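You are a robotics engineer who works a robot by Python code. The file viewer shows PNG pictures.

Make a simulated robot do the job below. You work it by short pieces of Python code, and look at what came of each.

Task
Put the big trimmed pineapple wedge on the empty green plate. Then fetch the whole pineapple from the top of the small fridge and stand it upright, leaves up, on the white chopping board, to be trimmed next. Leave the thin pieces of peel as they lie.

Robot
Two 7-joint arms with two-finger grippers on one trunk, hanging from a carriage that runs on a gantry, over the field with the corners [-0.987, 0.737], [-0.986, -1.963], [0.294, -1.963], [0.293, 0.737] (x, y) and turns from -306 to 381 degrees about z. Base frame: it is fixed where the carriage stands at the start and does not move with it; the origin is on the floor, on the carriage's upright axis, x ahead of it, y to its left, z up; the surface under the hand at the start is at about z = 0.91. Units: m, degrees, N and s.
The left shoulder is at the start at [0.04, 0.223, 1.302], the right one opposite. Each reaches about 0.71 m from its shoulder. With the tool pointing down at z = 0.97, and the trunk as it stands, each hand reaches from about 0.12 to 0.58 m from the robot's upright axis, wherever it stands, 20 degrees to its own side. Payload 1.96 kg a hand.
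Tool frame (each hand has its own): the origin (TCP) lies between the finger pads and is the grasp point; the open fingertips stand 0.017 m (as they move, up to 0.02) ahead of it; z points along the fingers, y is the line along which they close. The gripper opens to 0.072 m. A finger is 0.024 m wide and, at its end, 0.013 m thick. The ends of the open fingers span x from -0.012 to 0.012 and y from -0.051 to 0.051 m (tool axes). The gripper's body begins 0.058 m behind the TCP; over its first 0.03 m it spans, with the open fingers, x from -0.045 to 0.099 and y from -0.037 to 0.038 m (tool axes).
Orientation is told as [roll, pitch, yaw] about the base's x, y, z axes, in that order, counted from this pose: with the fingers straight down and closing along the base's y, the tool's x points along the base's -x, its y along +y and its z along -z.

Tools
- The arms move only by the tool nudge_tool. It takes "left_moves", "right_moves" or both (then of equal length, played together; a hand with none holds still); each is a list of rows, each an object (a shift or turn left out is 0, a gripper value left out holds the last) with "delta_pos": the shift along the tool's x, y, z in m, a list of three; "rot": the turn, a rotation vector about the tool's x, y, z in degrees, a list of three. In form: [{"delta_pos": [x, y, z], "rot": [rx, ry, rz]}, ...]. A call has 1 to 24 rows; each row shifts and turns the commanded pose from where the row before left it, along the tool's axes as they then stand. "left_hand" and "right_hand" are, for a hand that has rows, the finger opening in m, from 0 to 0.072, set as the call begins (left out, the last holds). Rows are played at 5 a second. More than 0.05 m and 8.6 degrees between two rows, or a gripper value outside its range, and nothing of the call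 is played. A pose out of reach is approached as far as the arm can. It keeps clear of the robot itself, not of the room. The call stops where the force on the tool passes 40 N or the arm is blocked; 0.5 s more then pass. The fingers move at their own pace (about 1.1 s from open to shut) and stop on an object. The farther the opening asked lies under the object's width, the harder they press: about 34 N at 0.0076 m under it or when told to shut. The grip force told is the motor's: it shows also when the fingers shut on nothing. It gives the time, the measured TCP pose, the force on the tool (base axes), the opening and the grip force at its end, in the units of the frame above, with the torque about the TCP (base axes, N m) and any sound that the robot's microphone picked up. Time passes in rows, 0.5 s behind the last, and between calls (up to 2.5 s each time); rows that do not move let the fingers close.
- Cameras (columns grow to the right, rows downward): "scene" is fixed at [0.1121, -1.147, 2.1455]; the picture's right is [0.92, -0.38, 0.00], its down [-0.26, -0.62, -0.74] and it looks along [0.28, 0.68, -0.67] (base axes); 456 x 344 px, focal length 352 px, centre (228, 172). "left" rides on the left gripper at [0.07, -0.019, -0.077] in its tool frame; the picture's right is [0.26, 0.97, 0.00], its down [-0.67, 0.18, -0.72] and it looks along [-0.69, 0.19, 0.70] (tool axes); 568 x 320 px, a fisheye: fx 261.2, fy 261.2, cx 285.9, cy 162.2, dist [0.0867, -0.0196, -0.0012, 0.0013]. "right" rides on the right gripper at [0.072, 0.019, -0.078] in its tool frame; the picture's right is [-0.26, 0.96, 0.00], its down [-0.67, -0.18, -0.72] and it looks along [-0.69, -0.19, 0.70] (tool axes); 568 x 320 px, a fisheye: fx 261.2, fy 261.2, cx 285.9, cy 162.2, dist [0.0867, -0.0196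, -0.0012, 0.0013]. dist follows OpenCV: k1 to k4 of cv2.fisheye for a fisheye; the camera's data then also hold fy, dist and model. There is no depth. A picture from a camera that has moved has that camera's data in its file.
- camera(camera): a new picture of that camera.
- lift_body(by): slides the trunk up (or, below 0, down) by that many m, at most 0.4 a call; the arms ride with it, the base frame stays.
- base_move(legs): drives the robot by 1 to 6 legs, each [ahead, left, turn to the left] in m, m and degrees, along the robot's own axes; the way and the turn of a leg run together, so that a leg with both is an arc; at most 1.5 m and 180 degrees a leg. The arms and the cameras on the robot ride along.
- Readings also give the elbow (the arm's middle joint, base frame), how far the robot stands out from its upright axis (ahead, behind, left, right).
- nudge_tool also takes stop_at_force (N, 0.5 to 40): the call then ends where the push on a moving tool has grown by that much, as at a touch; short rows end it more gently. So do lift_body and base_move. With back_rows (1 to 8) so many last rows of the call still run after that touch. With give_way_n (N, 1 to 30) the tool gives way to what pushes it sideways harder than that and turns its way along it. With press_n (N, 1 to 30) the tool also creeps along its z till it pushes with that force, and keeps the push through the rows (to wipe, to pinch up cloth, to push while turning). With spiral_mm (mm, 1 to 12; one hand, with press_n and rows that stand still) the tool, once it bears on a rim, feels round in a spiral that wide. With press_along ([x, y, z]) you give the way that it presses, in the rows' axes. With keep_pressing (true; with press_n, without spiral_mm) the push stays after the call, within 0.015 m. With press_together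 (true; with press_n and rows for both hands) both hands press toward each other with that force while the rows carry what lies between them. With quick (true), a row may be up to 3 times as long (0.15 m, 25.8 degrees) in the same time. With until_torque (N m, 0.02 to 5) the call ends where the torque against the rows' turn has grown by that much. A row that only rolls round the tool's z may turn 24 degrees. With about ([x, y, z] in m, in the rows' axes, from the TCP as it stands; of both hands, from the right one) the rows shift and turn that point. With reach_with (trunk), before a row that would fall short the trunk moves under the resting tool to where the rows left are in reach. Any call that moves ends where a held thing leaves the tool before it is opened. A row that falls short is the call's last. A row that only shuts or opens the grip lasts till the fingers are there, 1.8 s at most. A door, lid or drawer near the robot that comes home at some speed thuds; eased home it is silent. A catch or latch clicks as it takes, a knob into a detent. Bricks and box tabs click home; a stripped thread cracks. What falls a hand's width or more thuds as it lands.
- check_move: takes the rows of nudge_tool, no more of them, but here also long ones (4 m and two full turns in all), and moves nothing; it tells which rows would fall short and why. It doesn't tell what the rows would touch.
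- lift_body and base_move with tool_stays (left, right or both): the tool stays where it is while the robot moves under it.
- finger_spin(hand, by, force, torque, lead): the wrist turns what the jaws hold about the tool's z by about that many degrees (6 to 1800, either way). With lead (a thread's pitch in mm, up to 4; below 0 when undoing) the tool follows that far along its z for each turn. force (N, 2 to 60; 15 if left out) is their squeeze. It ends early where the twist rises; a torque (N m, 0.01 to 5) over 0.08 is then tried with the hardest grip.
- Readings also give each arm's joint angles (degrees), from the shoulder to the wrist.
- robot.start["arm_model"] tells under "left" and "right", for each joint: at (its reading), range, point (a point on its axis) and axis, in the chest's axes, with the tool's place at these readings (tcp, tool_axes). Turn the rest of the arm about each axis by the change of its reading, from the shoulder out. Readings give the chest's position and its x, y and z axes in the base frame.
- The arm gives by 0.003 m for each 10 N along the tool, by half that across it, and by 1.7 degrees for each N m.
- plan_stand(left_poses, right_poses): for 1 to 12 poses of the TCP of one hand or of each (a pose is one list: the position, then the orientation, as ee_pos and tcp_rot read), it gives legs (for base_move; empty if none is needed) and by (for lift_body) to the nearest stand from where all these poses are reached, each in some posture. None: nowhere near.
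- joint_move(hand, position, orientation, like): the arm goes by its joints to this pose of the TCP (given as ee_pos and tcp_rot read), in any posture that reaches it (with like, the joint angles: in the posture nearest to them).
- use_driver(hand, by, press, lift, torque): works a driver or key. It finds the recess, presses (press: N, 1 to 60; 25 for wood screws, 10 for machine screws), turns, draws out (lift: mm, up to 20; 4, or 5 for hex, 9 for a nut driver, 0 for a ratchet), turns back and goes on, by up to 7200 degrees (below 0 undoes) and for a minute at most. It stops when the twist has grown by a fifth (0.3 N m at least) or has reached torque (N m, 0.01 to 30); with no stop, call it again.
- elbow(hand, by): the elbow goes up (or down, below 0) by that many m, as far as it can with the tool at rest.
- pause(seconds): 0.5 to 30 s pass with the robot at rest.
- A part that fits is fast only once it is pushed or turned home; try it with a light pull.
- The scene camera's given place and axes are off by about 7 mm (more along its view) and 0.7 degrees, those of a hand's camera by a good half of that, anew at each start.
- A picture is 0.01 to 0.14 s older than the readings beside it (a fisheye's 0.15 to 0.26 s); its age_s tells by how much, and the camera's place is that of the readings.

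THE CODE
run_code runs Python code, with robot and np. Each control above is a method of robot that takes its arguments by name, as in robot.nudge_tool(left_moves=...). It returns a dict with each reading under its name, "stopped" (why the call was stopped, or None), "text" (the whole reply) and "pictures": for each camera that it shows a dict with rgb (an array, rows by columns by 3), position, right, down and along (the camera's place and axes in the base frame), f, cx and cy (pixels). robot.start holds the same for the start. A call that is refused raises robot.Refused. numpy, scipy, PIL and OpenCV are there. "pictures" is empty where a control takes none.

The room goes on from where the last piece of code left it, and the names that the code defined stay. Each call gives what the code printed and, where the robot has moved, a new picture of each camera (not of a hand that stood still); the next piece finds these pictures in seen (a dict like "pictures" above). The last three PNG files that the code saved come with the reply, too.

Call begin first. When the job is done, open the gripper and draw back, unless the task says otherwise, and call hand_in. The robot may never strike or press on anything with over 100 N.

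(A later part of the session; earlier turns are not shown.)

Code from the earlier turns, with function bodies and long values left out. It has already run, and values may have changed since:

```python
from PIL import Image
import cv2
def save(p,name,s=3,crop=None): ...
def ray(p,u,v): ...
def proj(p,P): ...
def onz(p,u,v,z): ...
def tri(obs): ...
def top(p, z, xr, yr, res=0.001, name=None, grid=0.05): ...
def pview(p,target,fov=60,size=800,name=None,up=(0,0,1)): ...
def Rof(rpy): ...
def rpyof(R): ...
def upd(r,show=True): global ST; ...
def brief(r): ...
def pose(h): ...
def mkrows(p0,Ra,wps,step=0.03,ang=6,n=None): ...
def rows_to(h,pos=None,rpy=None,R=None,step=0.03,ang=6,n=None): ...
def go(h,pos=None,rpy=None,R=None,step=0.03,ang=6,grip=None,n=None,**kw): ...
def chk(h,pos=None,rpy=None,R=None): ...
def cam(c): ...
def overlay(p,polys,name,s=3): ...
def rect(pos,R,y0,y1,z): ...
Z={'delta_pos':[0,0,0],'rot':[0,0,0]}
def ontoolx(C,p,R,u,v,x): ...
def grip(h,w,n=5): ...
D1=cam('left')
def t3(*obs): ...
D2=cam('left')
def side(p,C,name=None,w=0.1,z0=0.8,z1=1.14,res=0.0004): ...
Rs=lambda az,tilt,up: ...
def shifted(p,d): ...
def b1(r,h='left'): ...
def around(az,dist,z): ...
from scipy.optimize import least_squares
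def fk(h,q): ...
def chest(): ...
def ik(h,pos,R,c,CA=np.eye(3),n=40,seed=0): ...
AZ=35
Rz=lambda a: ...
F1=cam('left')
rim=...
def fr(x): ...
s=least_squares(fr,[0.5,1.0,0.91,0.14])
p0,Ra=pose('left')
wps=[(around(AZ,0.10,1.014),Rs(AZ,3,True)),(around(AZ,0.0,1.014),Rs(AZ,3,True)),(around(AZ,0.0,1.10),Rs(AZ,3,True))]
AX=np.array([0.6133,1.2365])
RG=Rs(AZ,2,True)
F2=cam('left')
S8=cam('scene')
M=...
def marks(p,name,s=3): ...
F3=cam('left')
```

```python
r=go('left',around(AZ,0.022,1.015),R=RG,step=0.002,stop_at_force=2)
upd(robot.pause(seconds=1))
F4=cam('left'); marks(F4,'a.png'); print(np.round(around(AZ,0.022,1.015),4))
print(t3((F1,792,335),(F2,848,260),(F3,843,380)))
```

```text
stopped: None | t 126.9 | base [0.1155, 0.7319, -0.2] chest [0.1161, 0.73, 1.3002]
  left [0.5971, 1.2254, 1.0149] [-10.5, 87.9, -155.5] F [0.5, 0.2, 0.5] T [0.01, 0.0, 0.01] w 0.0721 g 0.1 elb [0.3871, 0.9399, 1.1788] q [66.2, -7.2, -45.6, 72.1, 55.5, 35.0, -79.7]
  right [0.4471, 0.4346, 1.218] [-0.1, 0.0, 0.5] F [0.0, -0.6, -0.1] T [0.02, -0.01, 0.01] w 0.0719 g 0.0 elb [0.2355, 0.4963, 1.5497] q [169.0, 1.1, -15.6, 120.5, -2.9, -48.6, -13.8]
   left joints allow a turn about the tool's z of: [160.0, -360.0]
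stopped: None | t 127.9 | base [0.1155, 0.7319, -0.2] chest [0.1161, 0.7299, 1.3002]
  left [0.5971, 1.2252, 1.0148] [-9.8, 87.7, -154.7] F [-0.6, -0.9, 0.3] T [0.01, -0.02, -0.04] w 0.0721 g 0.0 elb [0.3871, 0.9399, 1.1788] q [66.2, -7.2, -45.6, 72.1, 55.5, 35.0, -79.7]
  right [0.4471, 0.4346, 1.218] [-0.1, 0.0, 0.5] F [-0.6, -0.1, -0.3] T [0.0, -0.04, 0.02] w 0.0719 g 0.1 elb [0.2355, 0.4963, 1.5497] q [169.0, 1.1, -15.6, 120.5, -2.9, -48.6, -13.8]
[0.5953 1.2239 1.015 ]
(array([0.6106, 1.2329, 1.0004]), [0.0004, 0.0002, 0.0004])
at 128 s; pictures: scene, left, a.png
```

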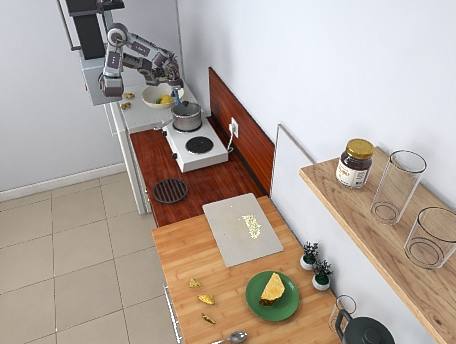

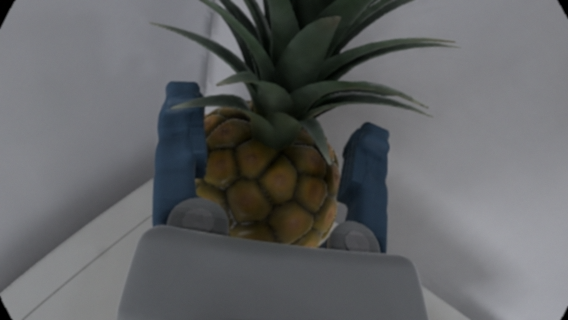

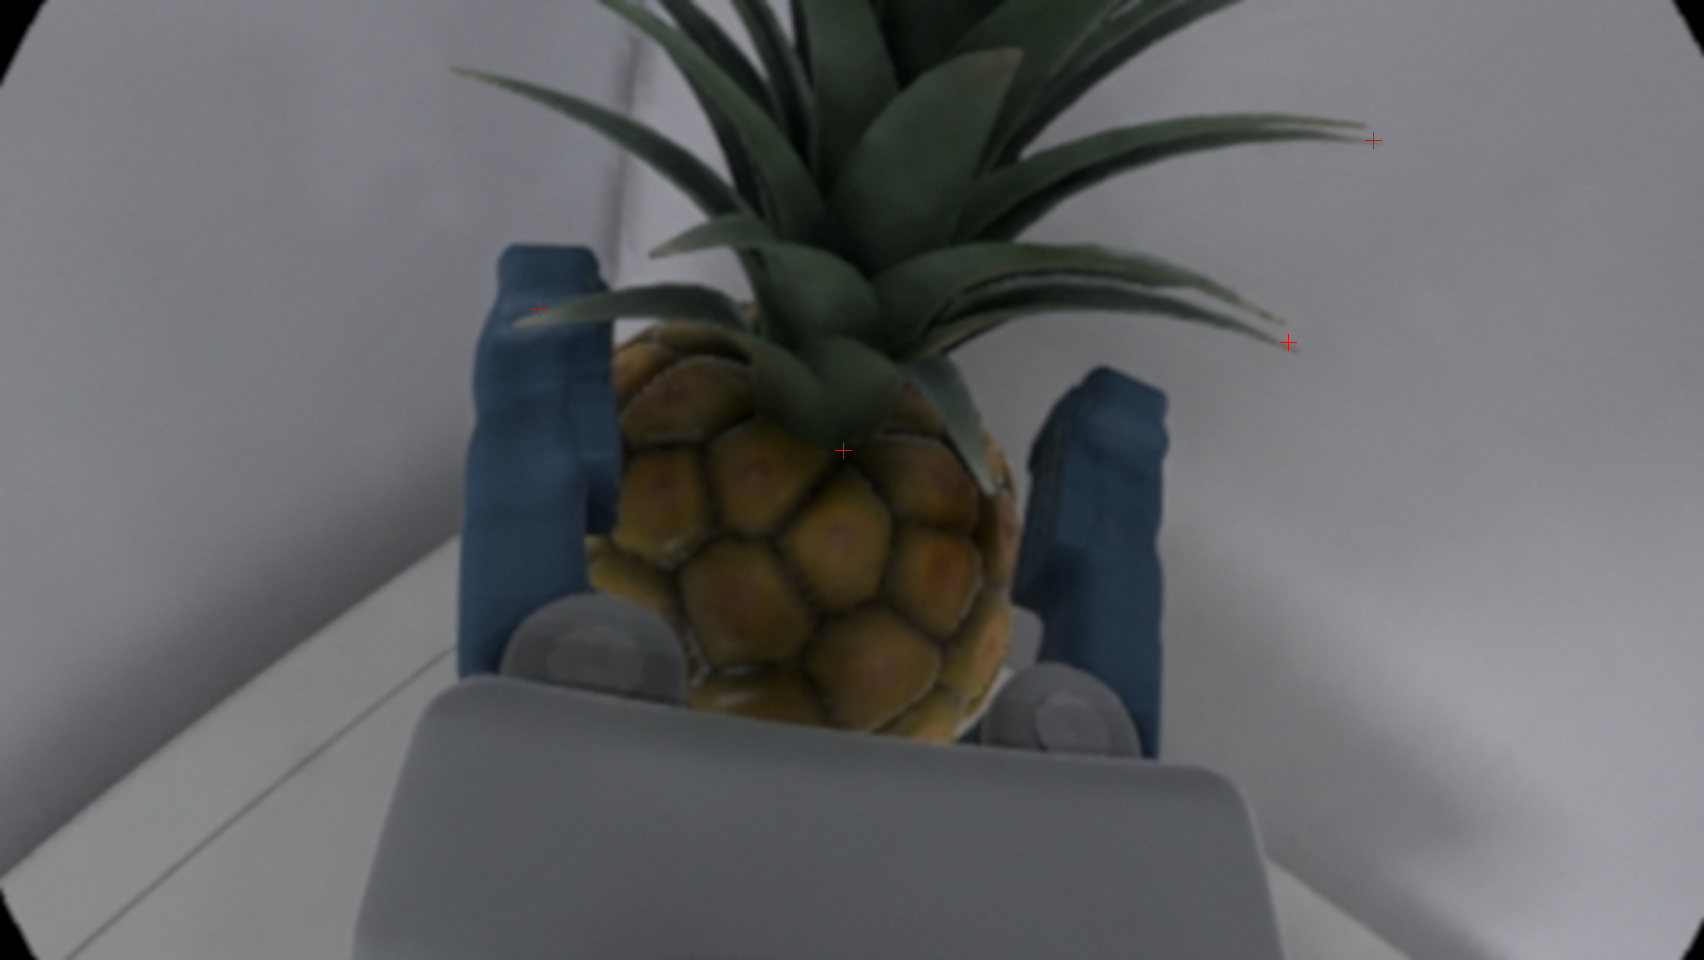

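```python
M=[t3((F1,792,335),(F2,848,260),(F3,843,380),(F4,845,460)),t3((F1,1000,263),(F2,1153,150),(F3,1240,262),(F4,1300,352)),t3((F1,648,249),(F2,660,108),(F3,562,224),(F4,508,328)),t3((F1,1040,160),(F2,1208,20),(F3,1316,86),(F4,1380,142)),t3((F3,533,15),(F4,450,68),(F1,608,138))]
for m in M: print(m)
for dd in (0.012,0.005):
    r=go('left',around(AZ,dd,1.015),R=RG,step=0.0015,stop_at_force=2)
    upd(robot.pause(seconds=1),False)
    F5=cam('left'); marks(F5,'a%d.png'%(dd*1000)); print(np.round(around(AZ,dd,1.015),4))
    if r['stopped']: break
```

```text
(array([0.6088, 1.232 , 1.0017]), [0.0006, 0.0004, 0.0001, 0.0002])
(array([0.6231, 1.1856, 1.051 ]), [0.0007, 0.0003, 0.0006, 0.0007])
(array([0.561 , 1.2496, 1.0399]), [0.0012, 0.0012, 0.0004, 0.0009])
(array([0.6369, 1.1903, 1.076 ]), [0.0011, 0.0008, 0.0003, 0.0002])
(array([0.5744, 1.2795, 1.0542]), [0.0025, 0.0015, 0.0011])
stopped: None | t 129.6 | base [0.1155, 0.7319, -0.2] chest [0.1161, 0.73, 1.3002]
  left [0.6019, 1.2291, 1.0136] [2.5, 88.2, -142.5] F [0.4, 1.0, 0.3] T [-0.04, -0.01, -0.04] w 0.0721 g 0.1 elb [0.3883, 0.9471, 1.1779] q [65.7, -6.0, -46.1, 69.4, 54.4, 34.3, -80.8]
  right [0.4472, 0.4346, 1.218] [-0.1, 0.0, 0.5] F [-0.3, -0.4, 0.0] T [0.01, -0.01, -0.03] w 0.0719 g 0.0 elb [0.2355, 0.4963, 1.5497] q [169.0, 1.1, -15.6, 120.5, -2.9, -48.6, -13.8]
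   left joints allow a turn about the tool's z of: [160.0, -360.0]
[0.6035 1.2296 1.015 ]
stopped: None | t 132.3 | base [0.1155, 0.7319, -0.2] chest [0.1161, 0.73, 1.3002]
  left [0.6104, 1.2342, 1.0152] [2.8, 88.3, -142.1] F [-1.0, -0.1, -0.9] T [0.04, -0.01, 0.0] w 0.0721 g 0.0 elb [0.3849, 0.95, 1.1782] q [65.9, -5.1, -47.1, 67.2, 52.1, 33.6, -82.5]
  right [0.4472, 0.4346, 1.218] [-0.1, 0.0, 0.5] F [0.2, -0.4, -0.1] T [-0.02, -0.01, -0.02] w 0.0719 g 0.0 elb [0.2355, 0.4963, 1.5497] q [169.0, 1.1, -15.6, 120.5, -2.9, -48.6, -13.8]
   left joints allow a turn about the tool's z of: [160.0, -360.0]
[0.6092 1.2336 1.015 ]
at 133 s; pictures: scene, left, a12.png, a5.png
```

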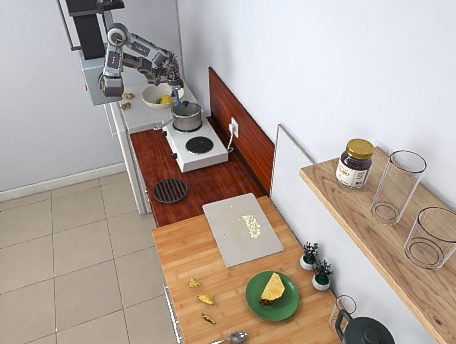

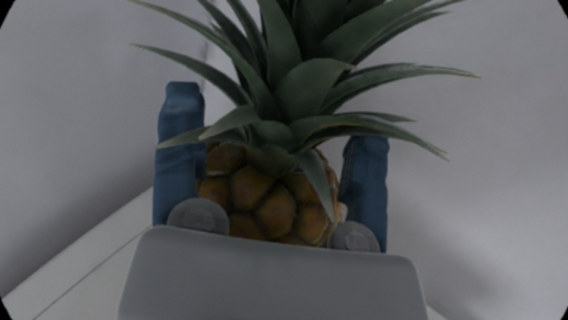

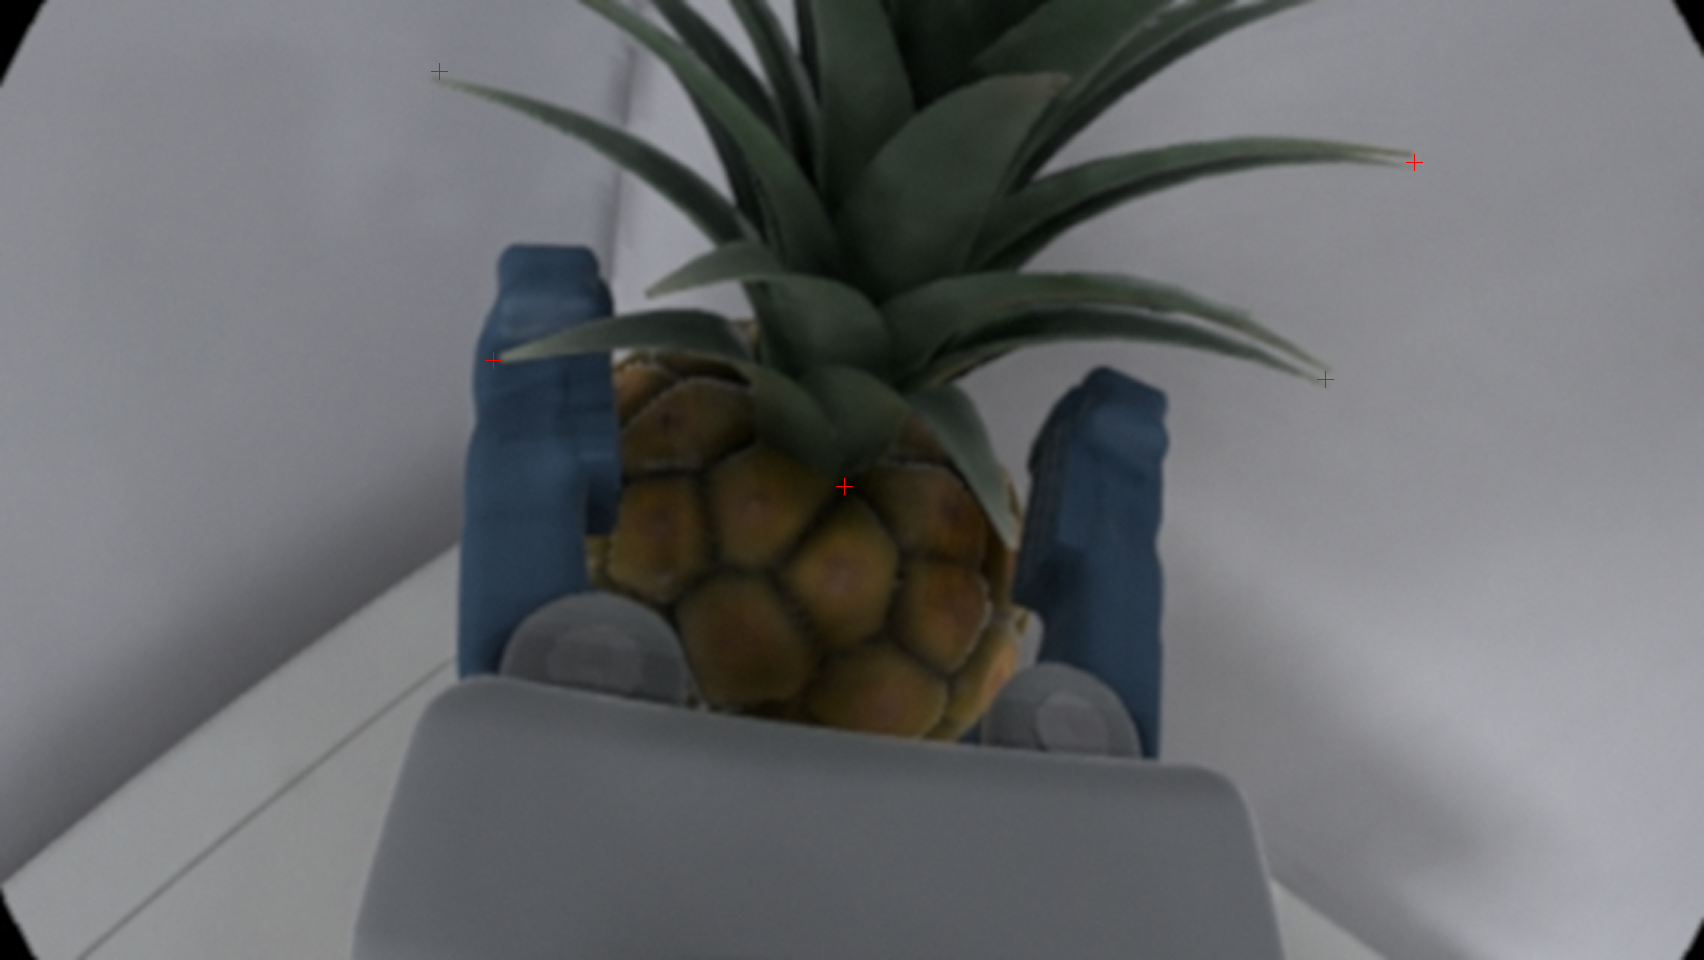

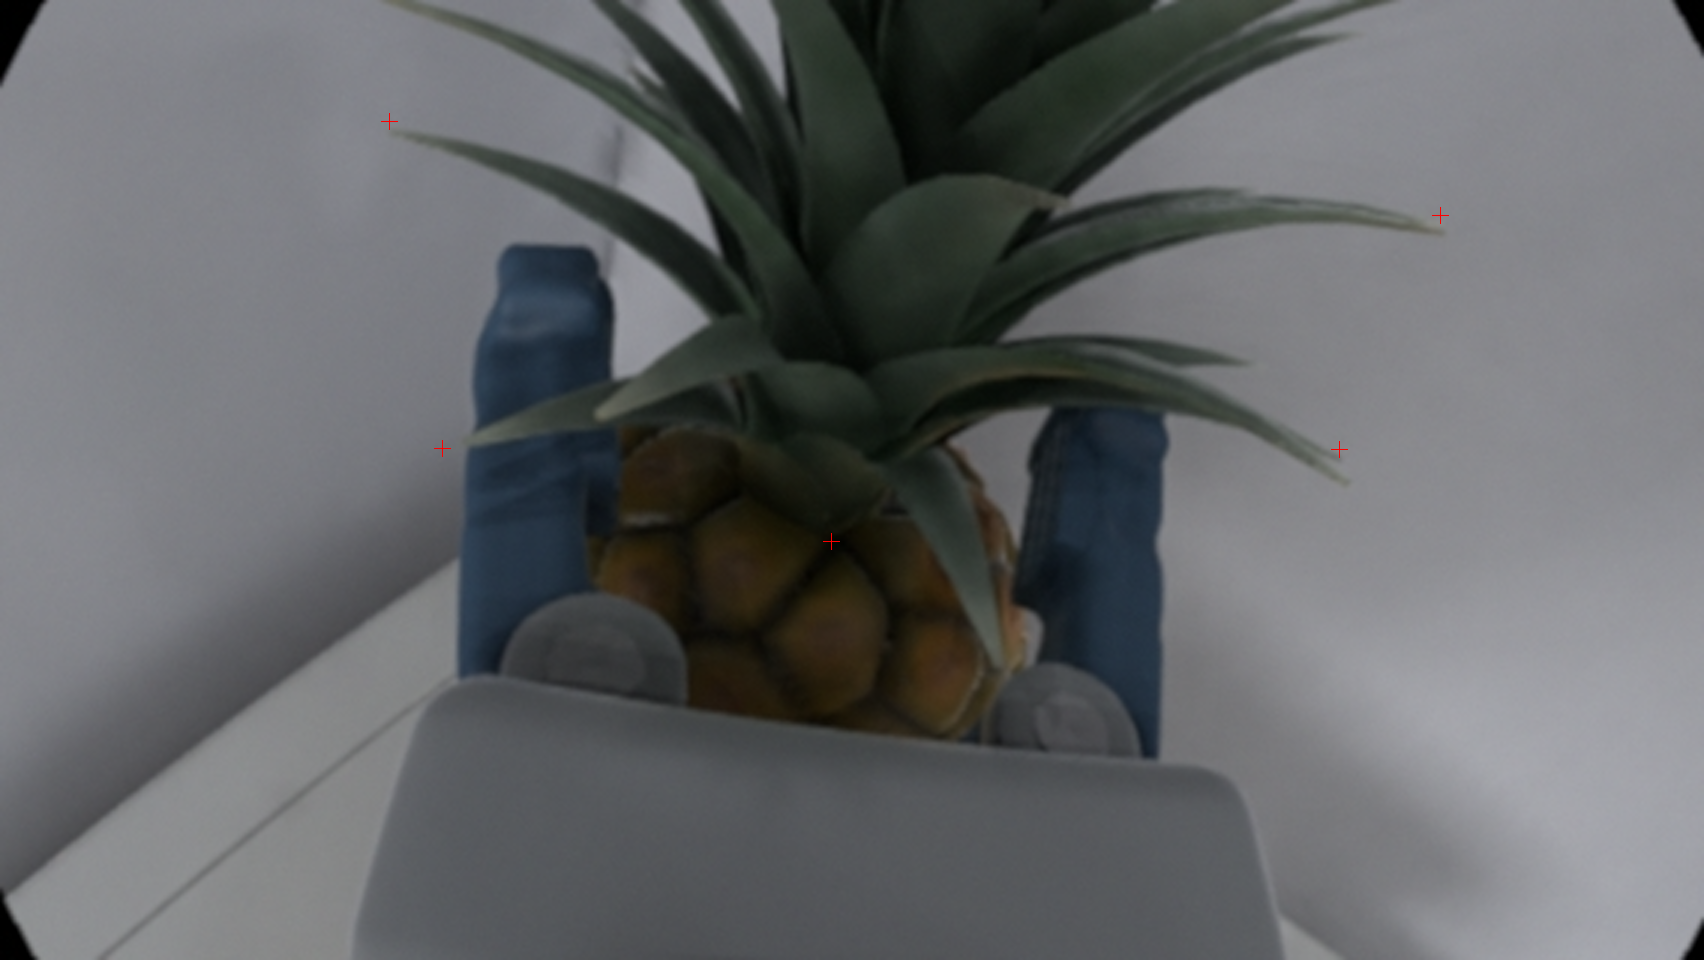

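```python
r=upd(robot.nudge_tool(left_moves=[{'delta_pos':[0,0,0.001]}]*3+[Z],stop_at_force=2),False); b1(r)
ims=[]
for w in (0.064,0.056,0.048,0.042,0.036,0.030,0.025):
    r=upd(robot.nudge_tool(left_moves=[Z]*3,left_hand=w),False); b1(r)
    if r['left_grip_force']>5 or np.linalg.norm(r['left_contact_force'])>3: break
F6=cam('left'); marks(F6,'a.png')
```

```text
None [0.6118, 1.2346, 1.0171] [6.5, 87.9, -138.2] F [0.8, 0.2, -0.7] T [-0.01, 0.01, -0.02] w 0.0721 g 0.1
None [0.6118, 1.2345, 1.0171] [6.2, 87.9, -138.5] F [0.2, -0.6, -0.5] T [-0.01, 0.03, -0.01] w 0.0639 g 0.0
None [0.6118, 1.2345, 1.017] [6.2, 87.9, -138.5] F [0.5, 0.6, 0.4] T [0.0, 0.01, 0.03] w 0.056 g 0.0
None [0.6118, 1.2345, 1.017] [6.1, 87.9, -138.6] F [-0.4, -0.1, -0.9] T [-0.02, -0.03, -0.01] w 0.0477 g 0.0
None [0.6118, 1.2348, 1.017] [6.7, 88.0, -137.9] F [-0.6, 0.0, 0.3] T [-0.01, -0.01, 0.01] w 0.0458 g 15.6
at 139 s; pictures: scene, left, a.png
```

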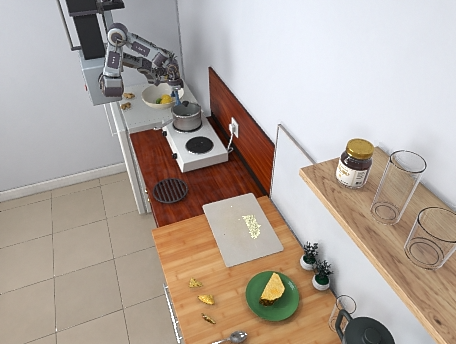

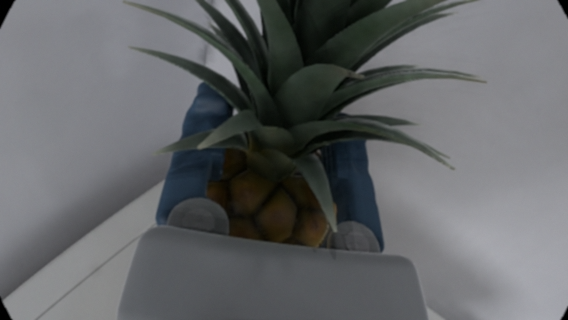

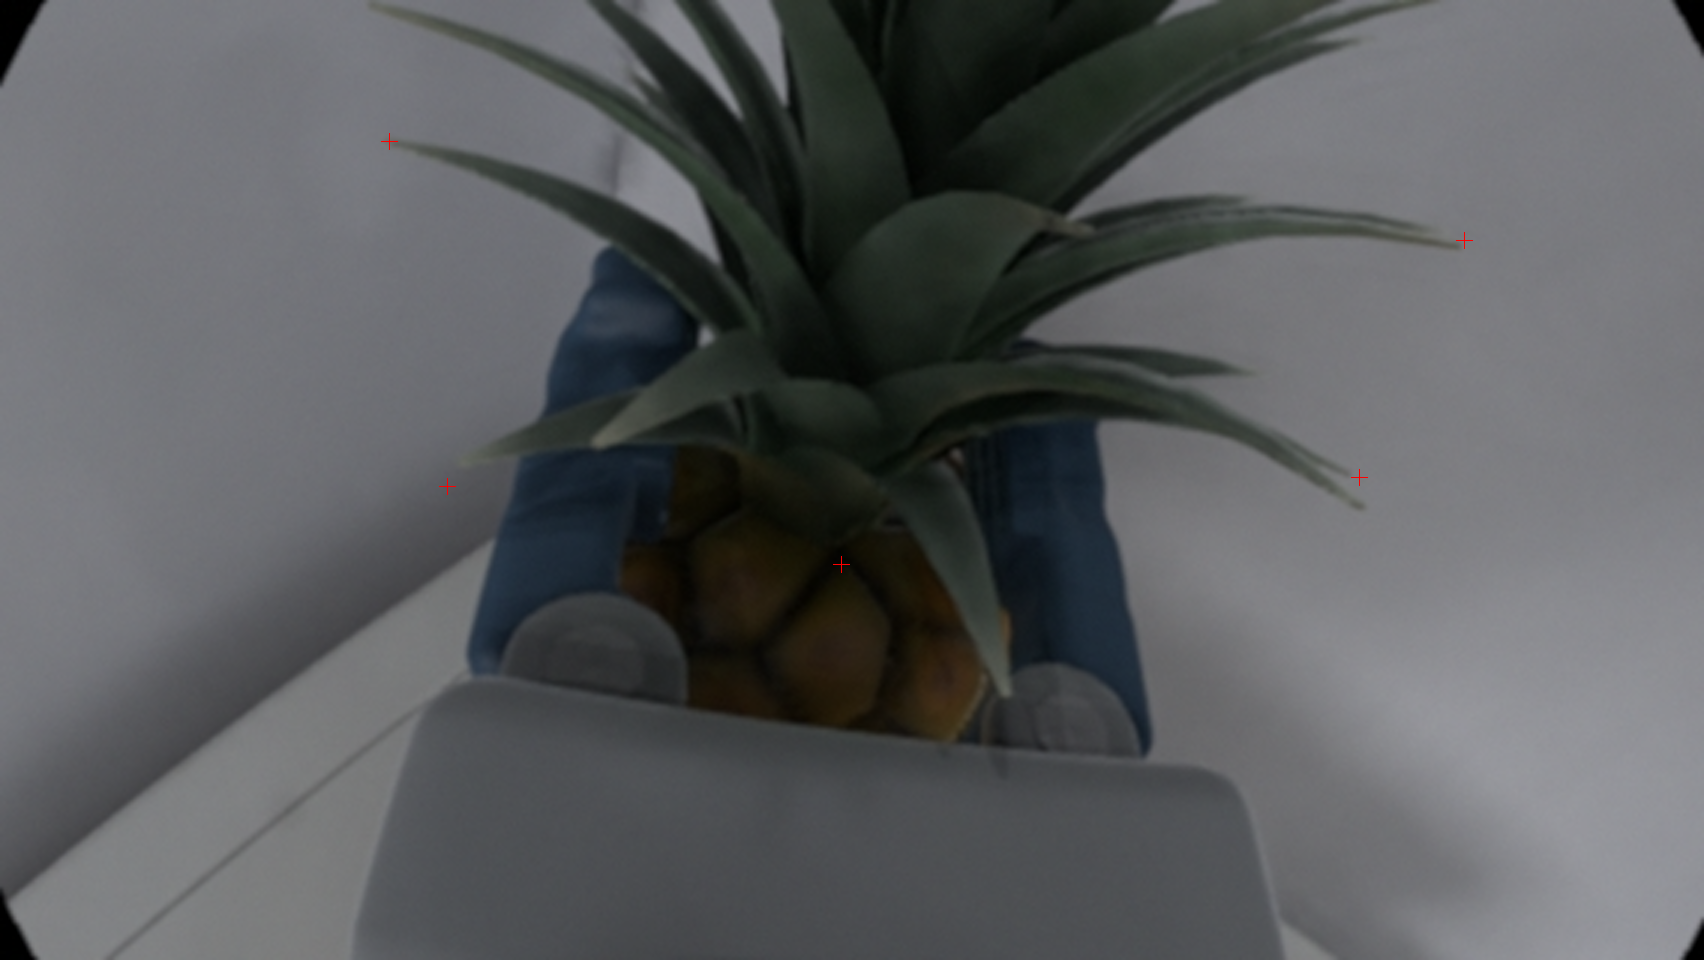

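```python
r=upd(robot.nudge_tool(left_moves=[Z]*5,left_hand=0.03),False); b1(r)
G2=cam('left'); PGR,RGR=pose('left')
def wmove(h,d,n,**kw):
    p,R=pose(h)
    return upd(robot.nudge_tool(**{h+'_moves':[{'delta_pos':(R.T@np.array(d)/n).tolist()}]*n+[Z]*3},**kw),False)
for i in range(5):
    r=wmove('left',[0,0,0.004],3); b1(r)
    if r['stopped']: break
r=upd(robot.pause(seconds=2),False); b1(r)
G3=cam('left'); save(np.vstack([G2['rgb'],G3['rgb']]),'a.png',2)
```

```text
None [0.6119, 1.2348, 1.017] [6.9, 87.8, -137.8] F [-0.9, 0.1, -0.3] T [0.01, 0.01, 0.0] w 0.0458 g 32.2
None [0.6109, 1.2351, 1.0186] [8.2, 87.9, -136.4] F [-0.2, 0.4, -13.3] T [-0.05, 0.02, -0.02] w 0.0458 g 32.0
None [0.6118, 1.2356, 1.0243] [7.7, 87.8, -137.0] F [-0.1, -0.1, -14.2] T [-0.04, 0.03, 0.0] w 0.0458 g 31.6
None [0.6122, 1.2364, 1.0282] [8.1, 87.7, -136.6] F [0.1, 0.6, -14.1] T [-0.04, -0.03, 0.01] w 0.0458 g 31.5
None [0.612, 1.2362, 1.0337] [7.7, 87.8, -136.8] F [-0.4, -1.2, -13.4] T [-0.03, 0.04, -0.02] w 0.0458 g 31.7
None [0.6104, 1.2347, 1.0373] [7.7, 87.8, -136.8] F [-0.5, 0.0, -13.9] T [0.0, -0.06, 0.0] w 0.0458 g 32.0
None [0.6104, 1.2347, 1.0373] [7.7, 87.8, -136.8] F [-0.4, 0.0, -13.5] T [-0.04, 0.03, 0.03] w 0.0458 g 31.9
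at 150 s; pictures: scene, left, a.png
```

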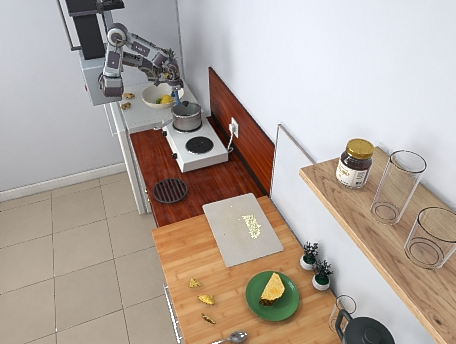

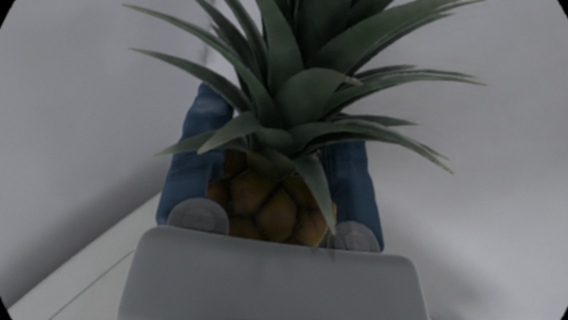

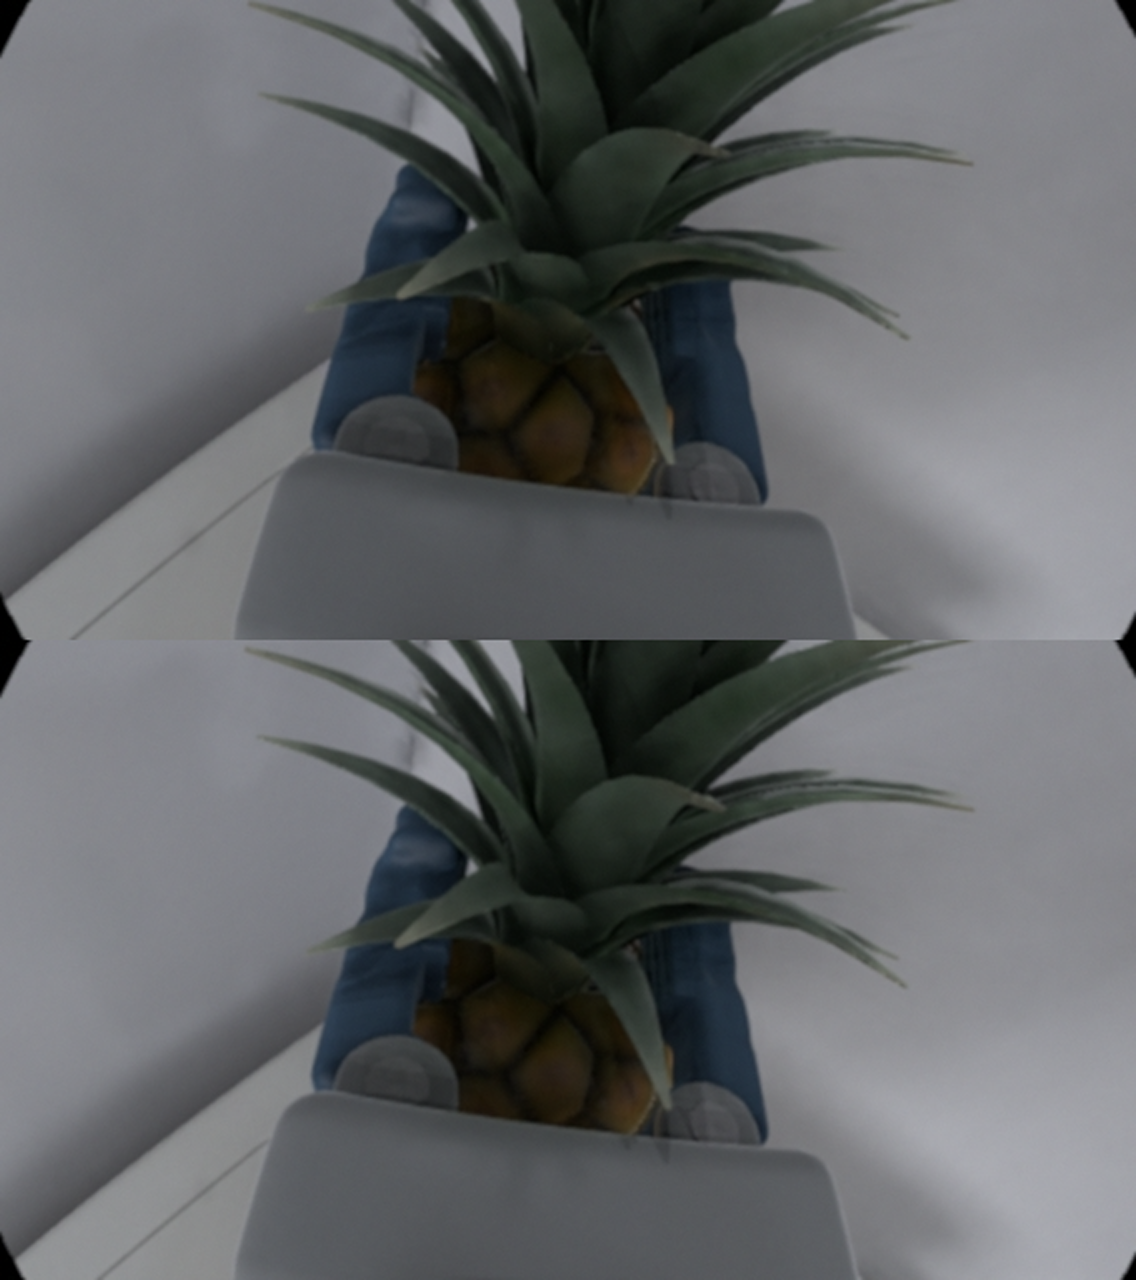

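```python
r=wmove('left',[0,0,0.06],10); b1(r)
r=upd(robot.lift_body(by=0.2))
r=upd(robot.pause(seconds=1),False); b1(r)
G4=cam('left'); save(np.vstack([G3['rgb'],G4['rgb']]),'a.png',2)
S9=cam('scene'); save(S9,'b.png',7,(80,0,220,140))
```

```text
None [0.6131, 1.2358, 1.0957] [3.7, 87.8, -141.1] F [-0.1, 0.6, -12.1] T [-0.05, 0.01, 0.01] w 0.0458 g 32.0
stopped: None | t 155.5 | base [0.1155, 0.7319, -0.2] chest [0.1161, 0.7294, 1.498]
  left [0.6119, 1.2362, 1.2957] [4.1, 87.9, -140.8] F [-0.2, 0.7, -14.1] T [-0.01, 0.04, -0.02] w 0.0458 g 32.2 elb [0.409, 0.9217, 1.4354] q [79.3, -11.7, -51.7, 86.7, 45.2, 40.3, -80.7]
  right [0.4467, 0.4338, 1.4185] [-0.1, 0.0, 0.5] F [0.1, 0.5, 0.6] T [0.0, -0.01, -0.02] w 0.0719 g 0.1 elb [0.2319, 0.4944, 1.7494] q [169.2, 1.1, -15.4, 120.4, -2.7, -49.0, -13.8]
None [0.6118, 1.2363, 1.296] [3.6, 87.8, -141.1] F [0.2, 0.3, -12.9] T [-0.07, 0.01, 0.01] w 0.0458 g 31.8
at 156 s; pictures: scene, right, left, a.png, b.png
```

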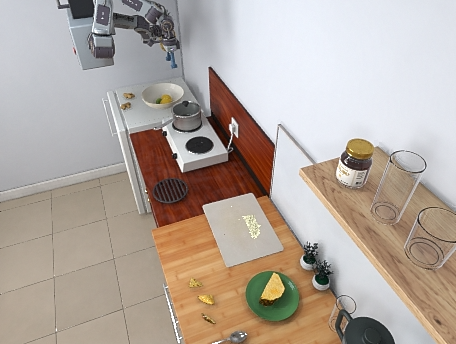

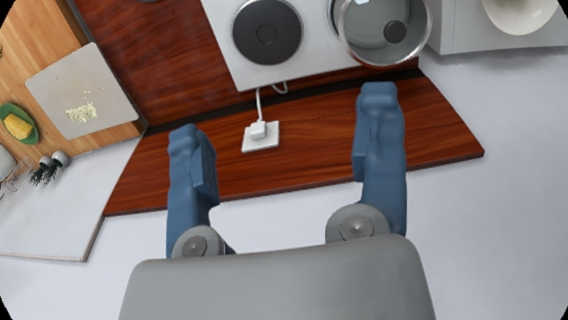

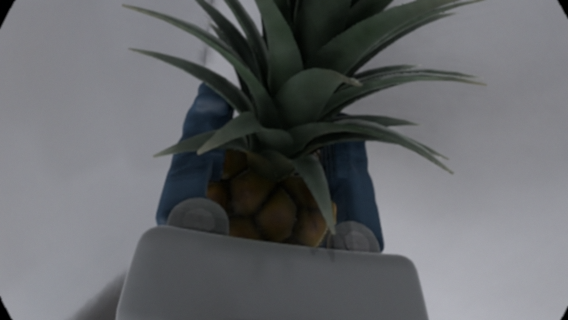

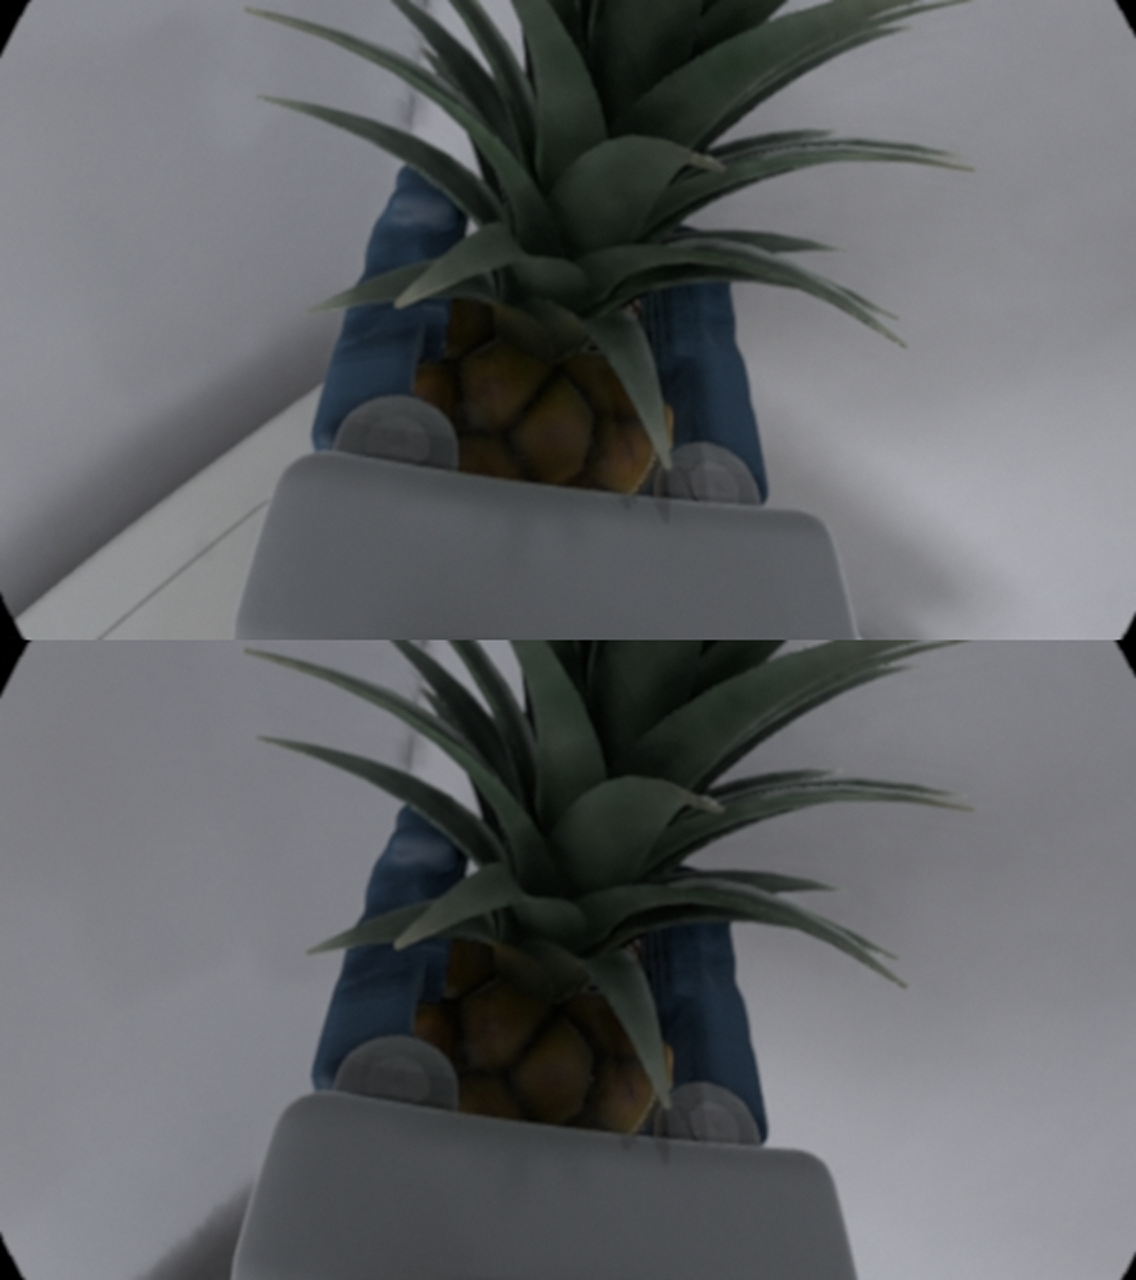

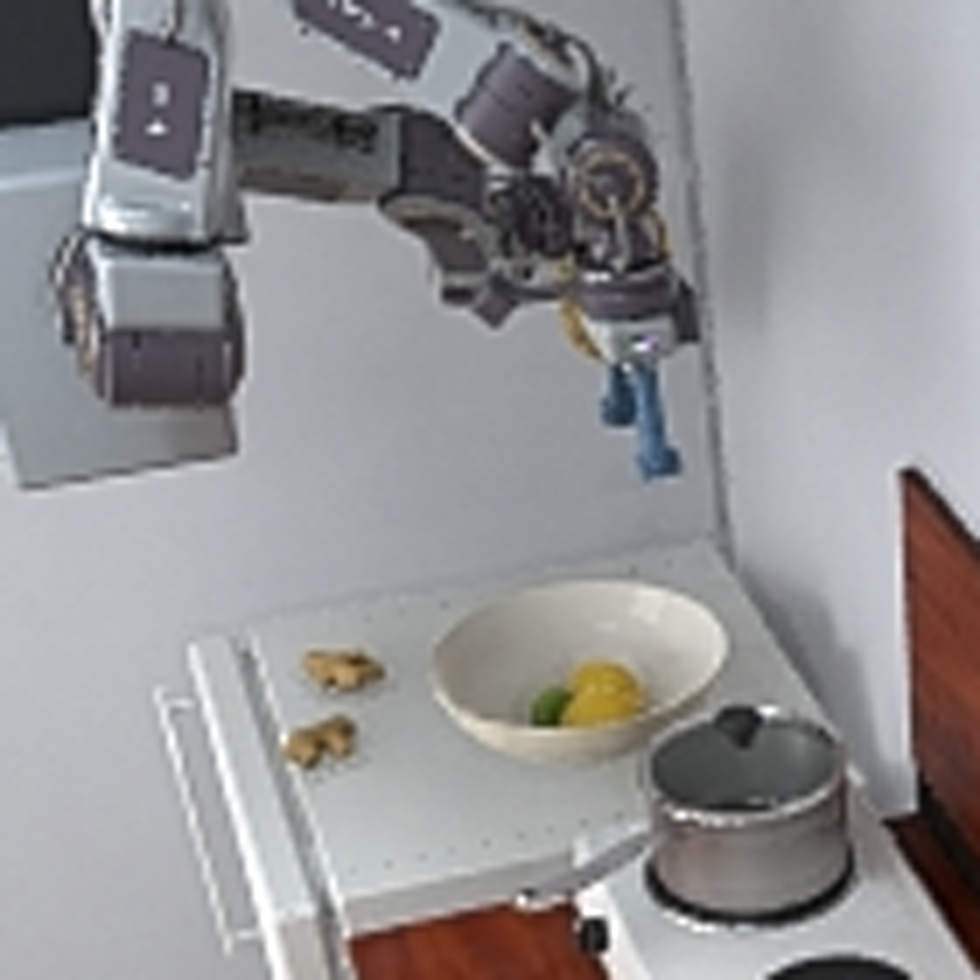

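```python
r=upd(robot.base_move(legs=[[-0.20,-0.15,0]]))
r=upd(robot.pause(seconds=1),False); b1(r)
G5=cam('left'); save(np.vstack([G4['rgb'],G5['rgb']]),'a.png',2)
```

```text
stopped: None | t 158.5 | base [-0.0883, 0.5793, -0.0] chest [-0.0894, 0.5793, 1.4986]
  left [0.4073, 1.0842, 1.2961] [3.4, 87.9, -141.4] F [-1.1, -1.2, -13.4] T [-0.01, 0.04, -0.04] w 0.0458 g 31.8 elb [0.2047, 0.7714, 1.4344] q [79.4, -11.7, -51.8, 86.8, 45.2, 40.3, -80.7]
  right [0.2417, 0.2819, 1.4178] [-0.1, 0.0, 0.5] F [-0.1, -0.8, -0.2] T [-0.02, 0.0, -0.01] w 0.0719 g 0.1 elb [0.0273, 0.3463, 1.7475] q [169.2, 1.2, -15.5, 120.4, -2.7, -49.0, -13.9]
None [0.4071, 1.0837, 1.2964] [3.7, 87.9, -141.1] F [-0.7, -0.5, -12.7] T [-0.04, 0.01, 0.02] w 0.0458 g 31.5
at 160 s; pictures: scene, right, left, a.png
```

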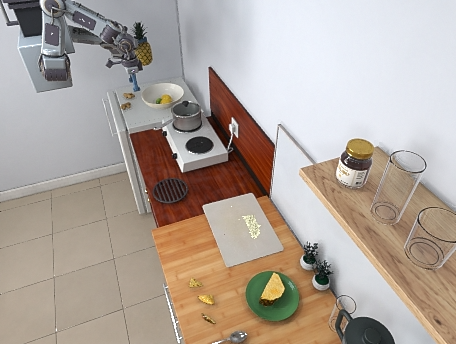

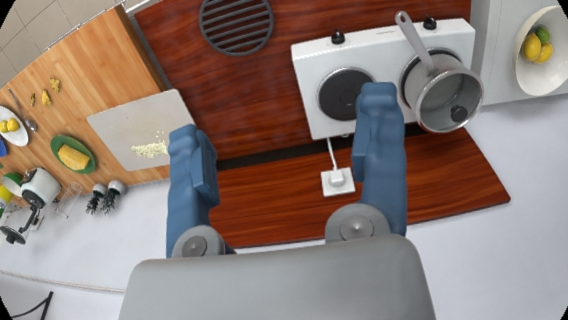

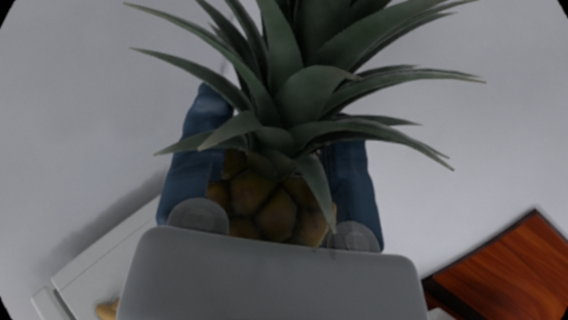

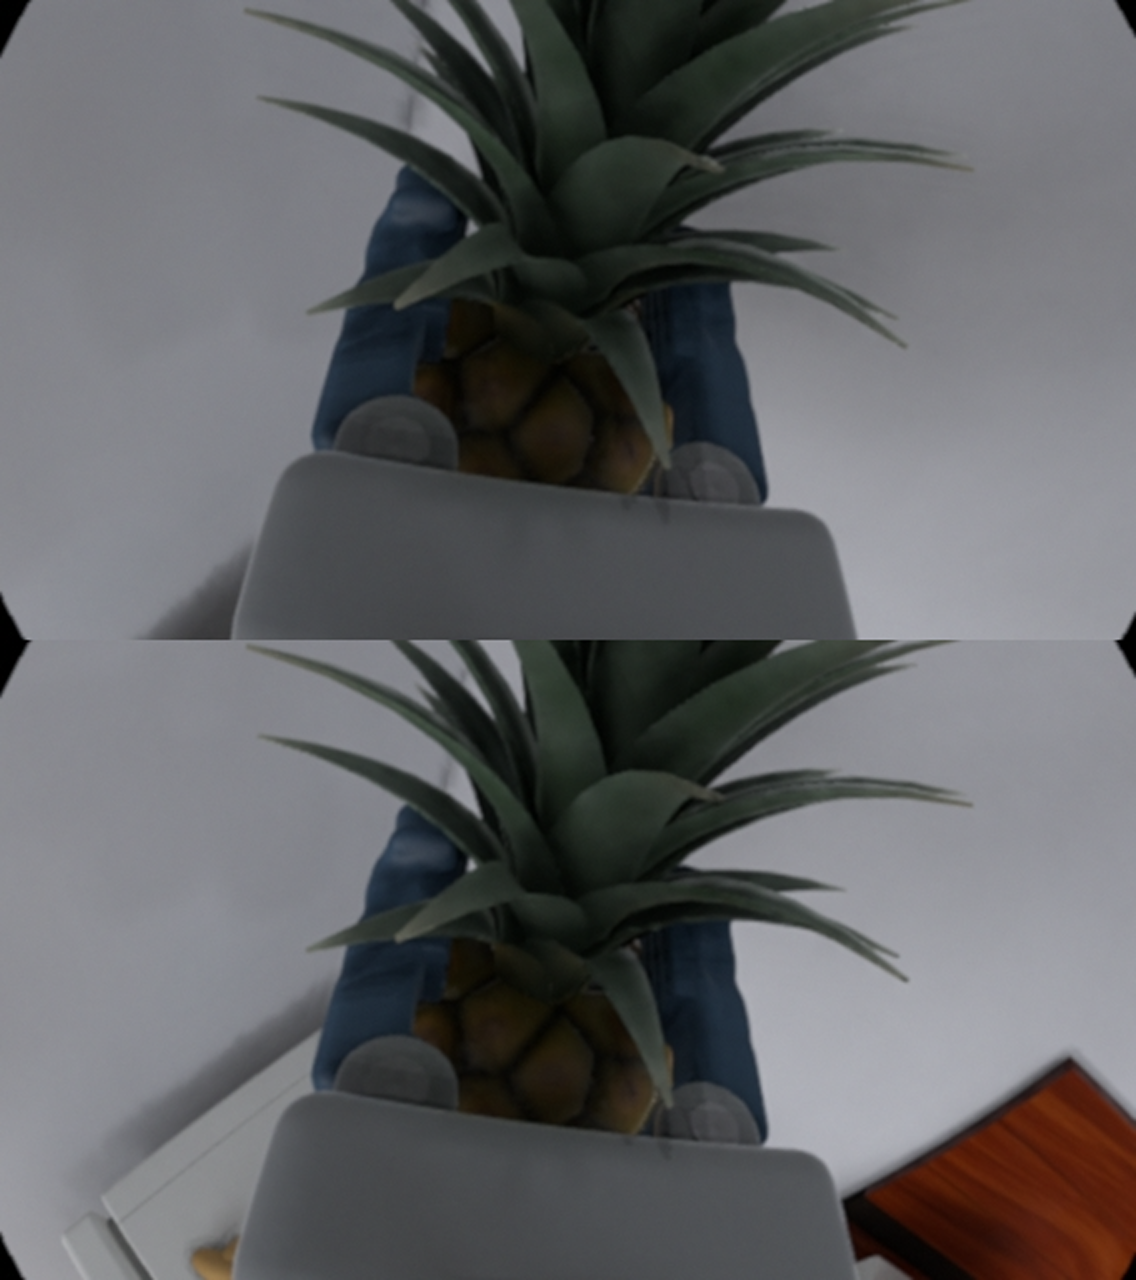

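```python
r=upd(robot.base_move(legs=[[-0.135,-0.83,0]]))
if not r['stopped']:
    r=upd(robot.pause(seconds=0.5),False)
    r=upd(robot.base_move(legs=[[0,0,-45]]))
r=upd(robot.pause(seconds=1.5),False); b1(r)
G6=cam('left'); save(np.vstack([G5['rgb'],G6['rgb']]),'a.png',2); S10=cam('scene'); save(S10,'b.png')
```

```text
stopped: None | t 164.2 | base [-0.226, -0.2688, -1.2] chest [-0.2285, -0.2702, 1.4984]
  left [0.2783, 0.2266, 1.2953] [3.1, 87.9, -142.8] F [0.3, 0.7, -12.6] T [-0.03, 0.03, 0.01] w 0.0458 g 32.6 elb [0.0689, -0.0826, 1.4314] q [79.3, -11.7, -51.7, 86.8, 45.4, 40.4, -80.6]
  right [0.0961, -0.5711, 1.4173] [0.0, 0.1, -0.6] F [0.0, -0.7, -0.4] T [0.0, 0.0, 0.02] w 0.0719 g 0.1 elb [-0.1188, -0.5093, 1.7497] q [169.2, 1.2, -15.5, 120.4, -2.7, -49.0, -14.0]
stopped: None | t 167.3 | base [-0.2292, -0.2731, -47.4] chest [-0.2288, -0.27, 1.4984]
  left [0.4794, -0.2912, 1.2951] [2.8, 87.9, 170.6] F [0.0, 0.7, -12.7] T [-0.02, 0.01, -0.04] w 0.0458 g 32.5 elb [0.113, -0.3524, 1.4367] q [79.3, -11.7, -51.7, 86.8, 45.3, 40.4, -80.6]
  right [-0.2232, -0.7137, 1.4174] [-0.1, 0.0, -46.8] F [0.6, 0.2, -0.9] T [0.02, 0.0, 0.01] w 0.0719 g 0.1 elb [-0.322, -0.5164, 1.7494] q [169.3, 1.2, -15.5, 120.4, -2.7, -49.0, -13.9]
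None [0.4794, -0.2916, 1.2951] [3.6, 87.9, 171.4] F [0.1, -0.6, -12.8] T [-0.03, 0.03, 0.0] w 0.0458 g 31.8
at 169 s; pictures: scene, right, left, a.png, b.png
```

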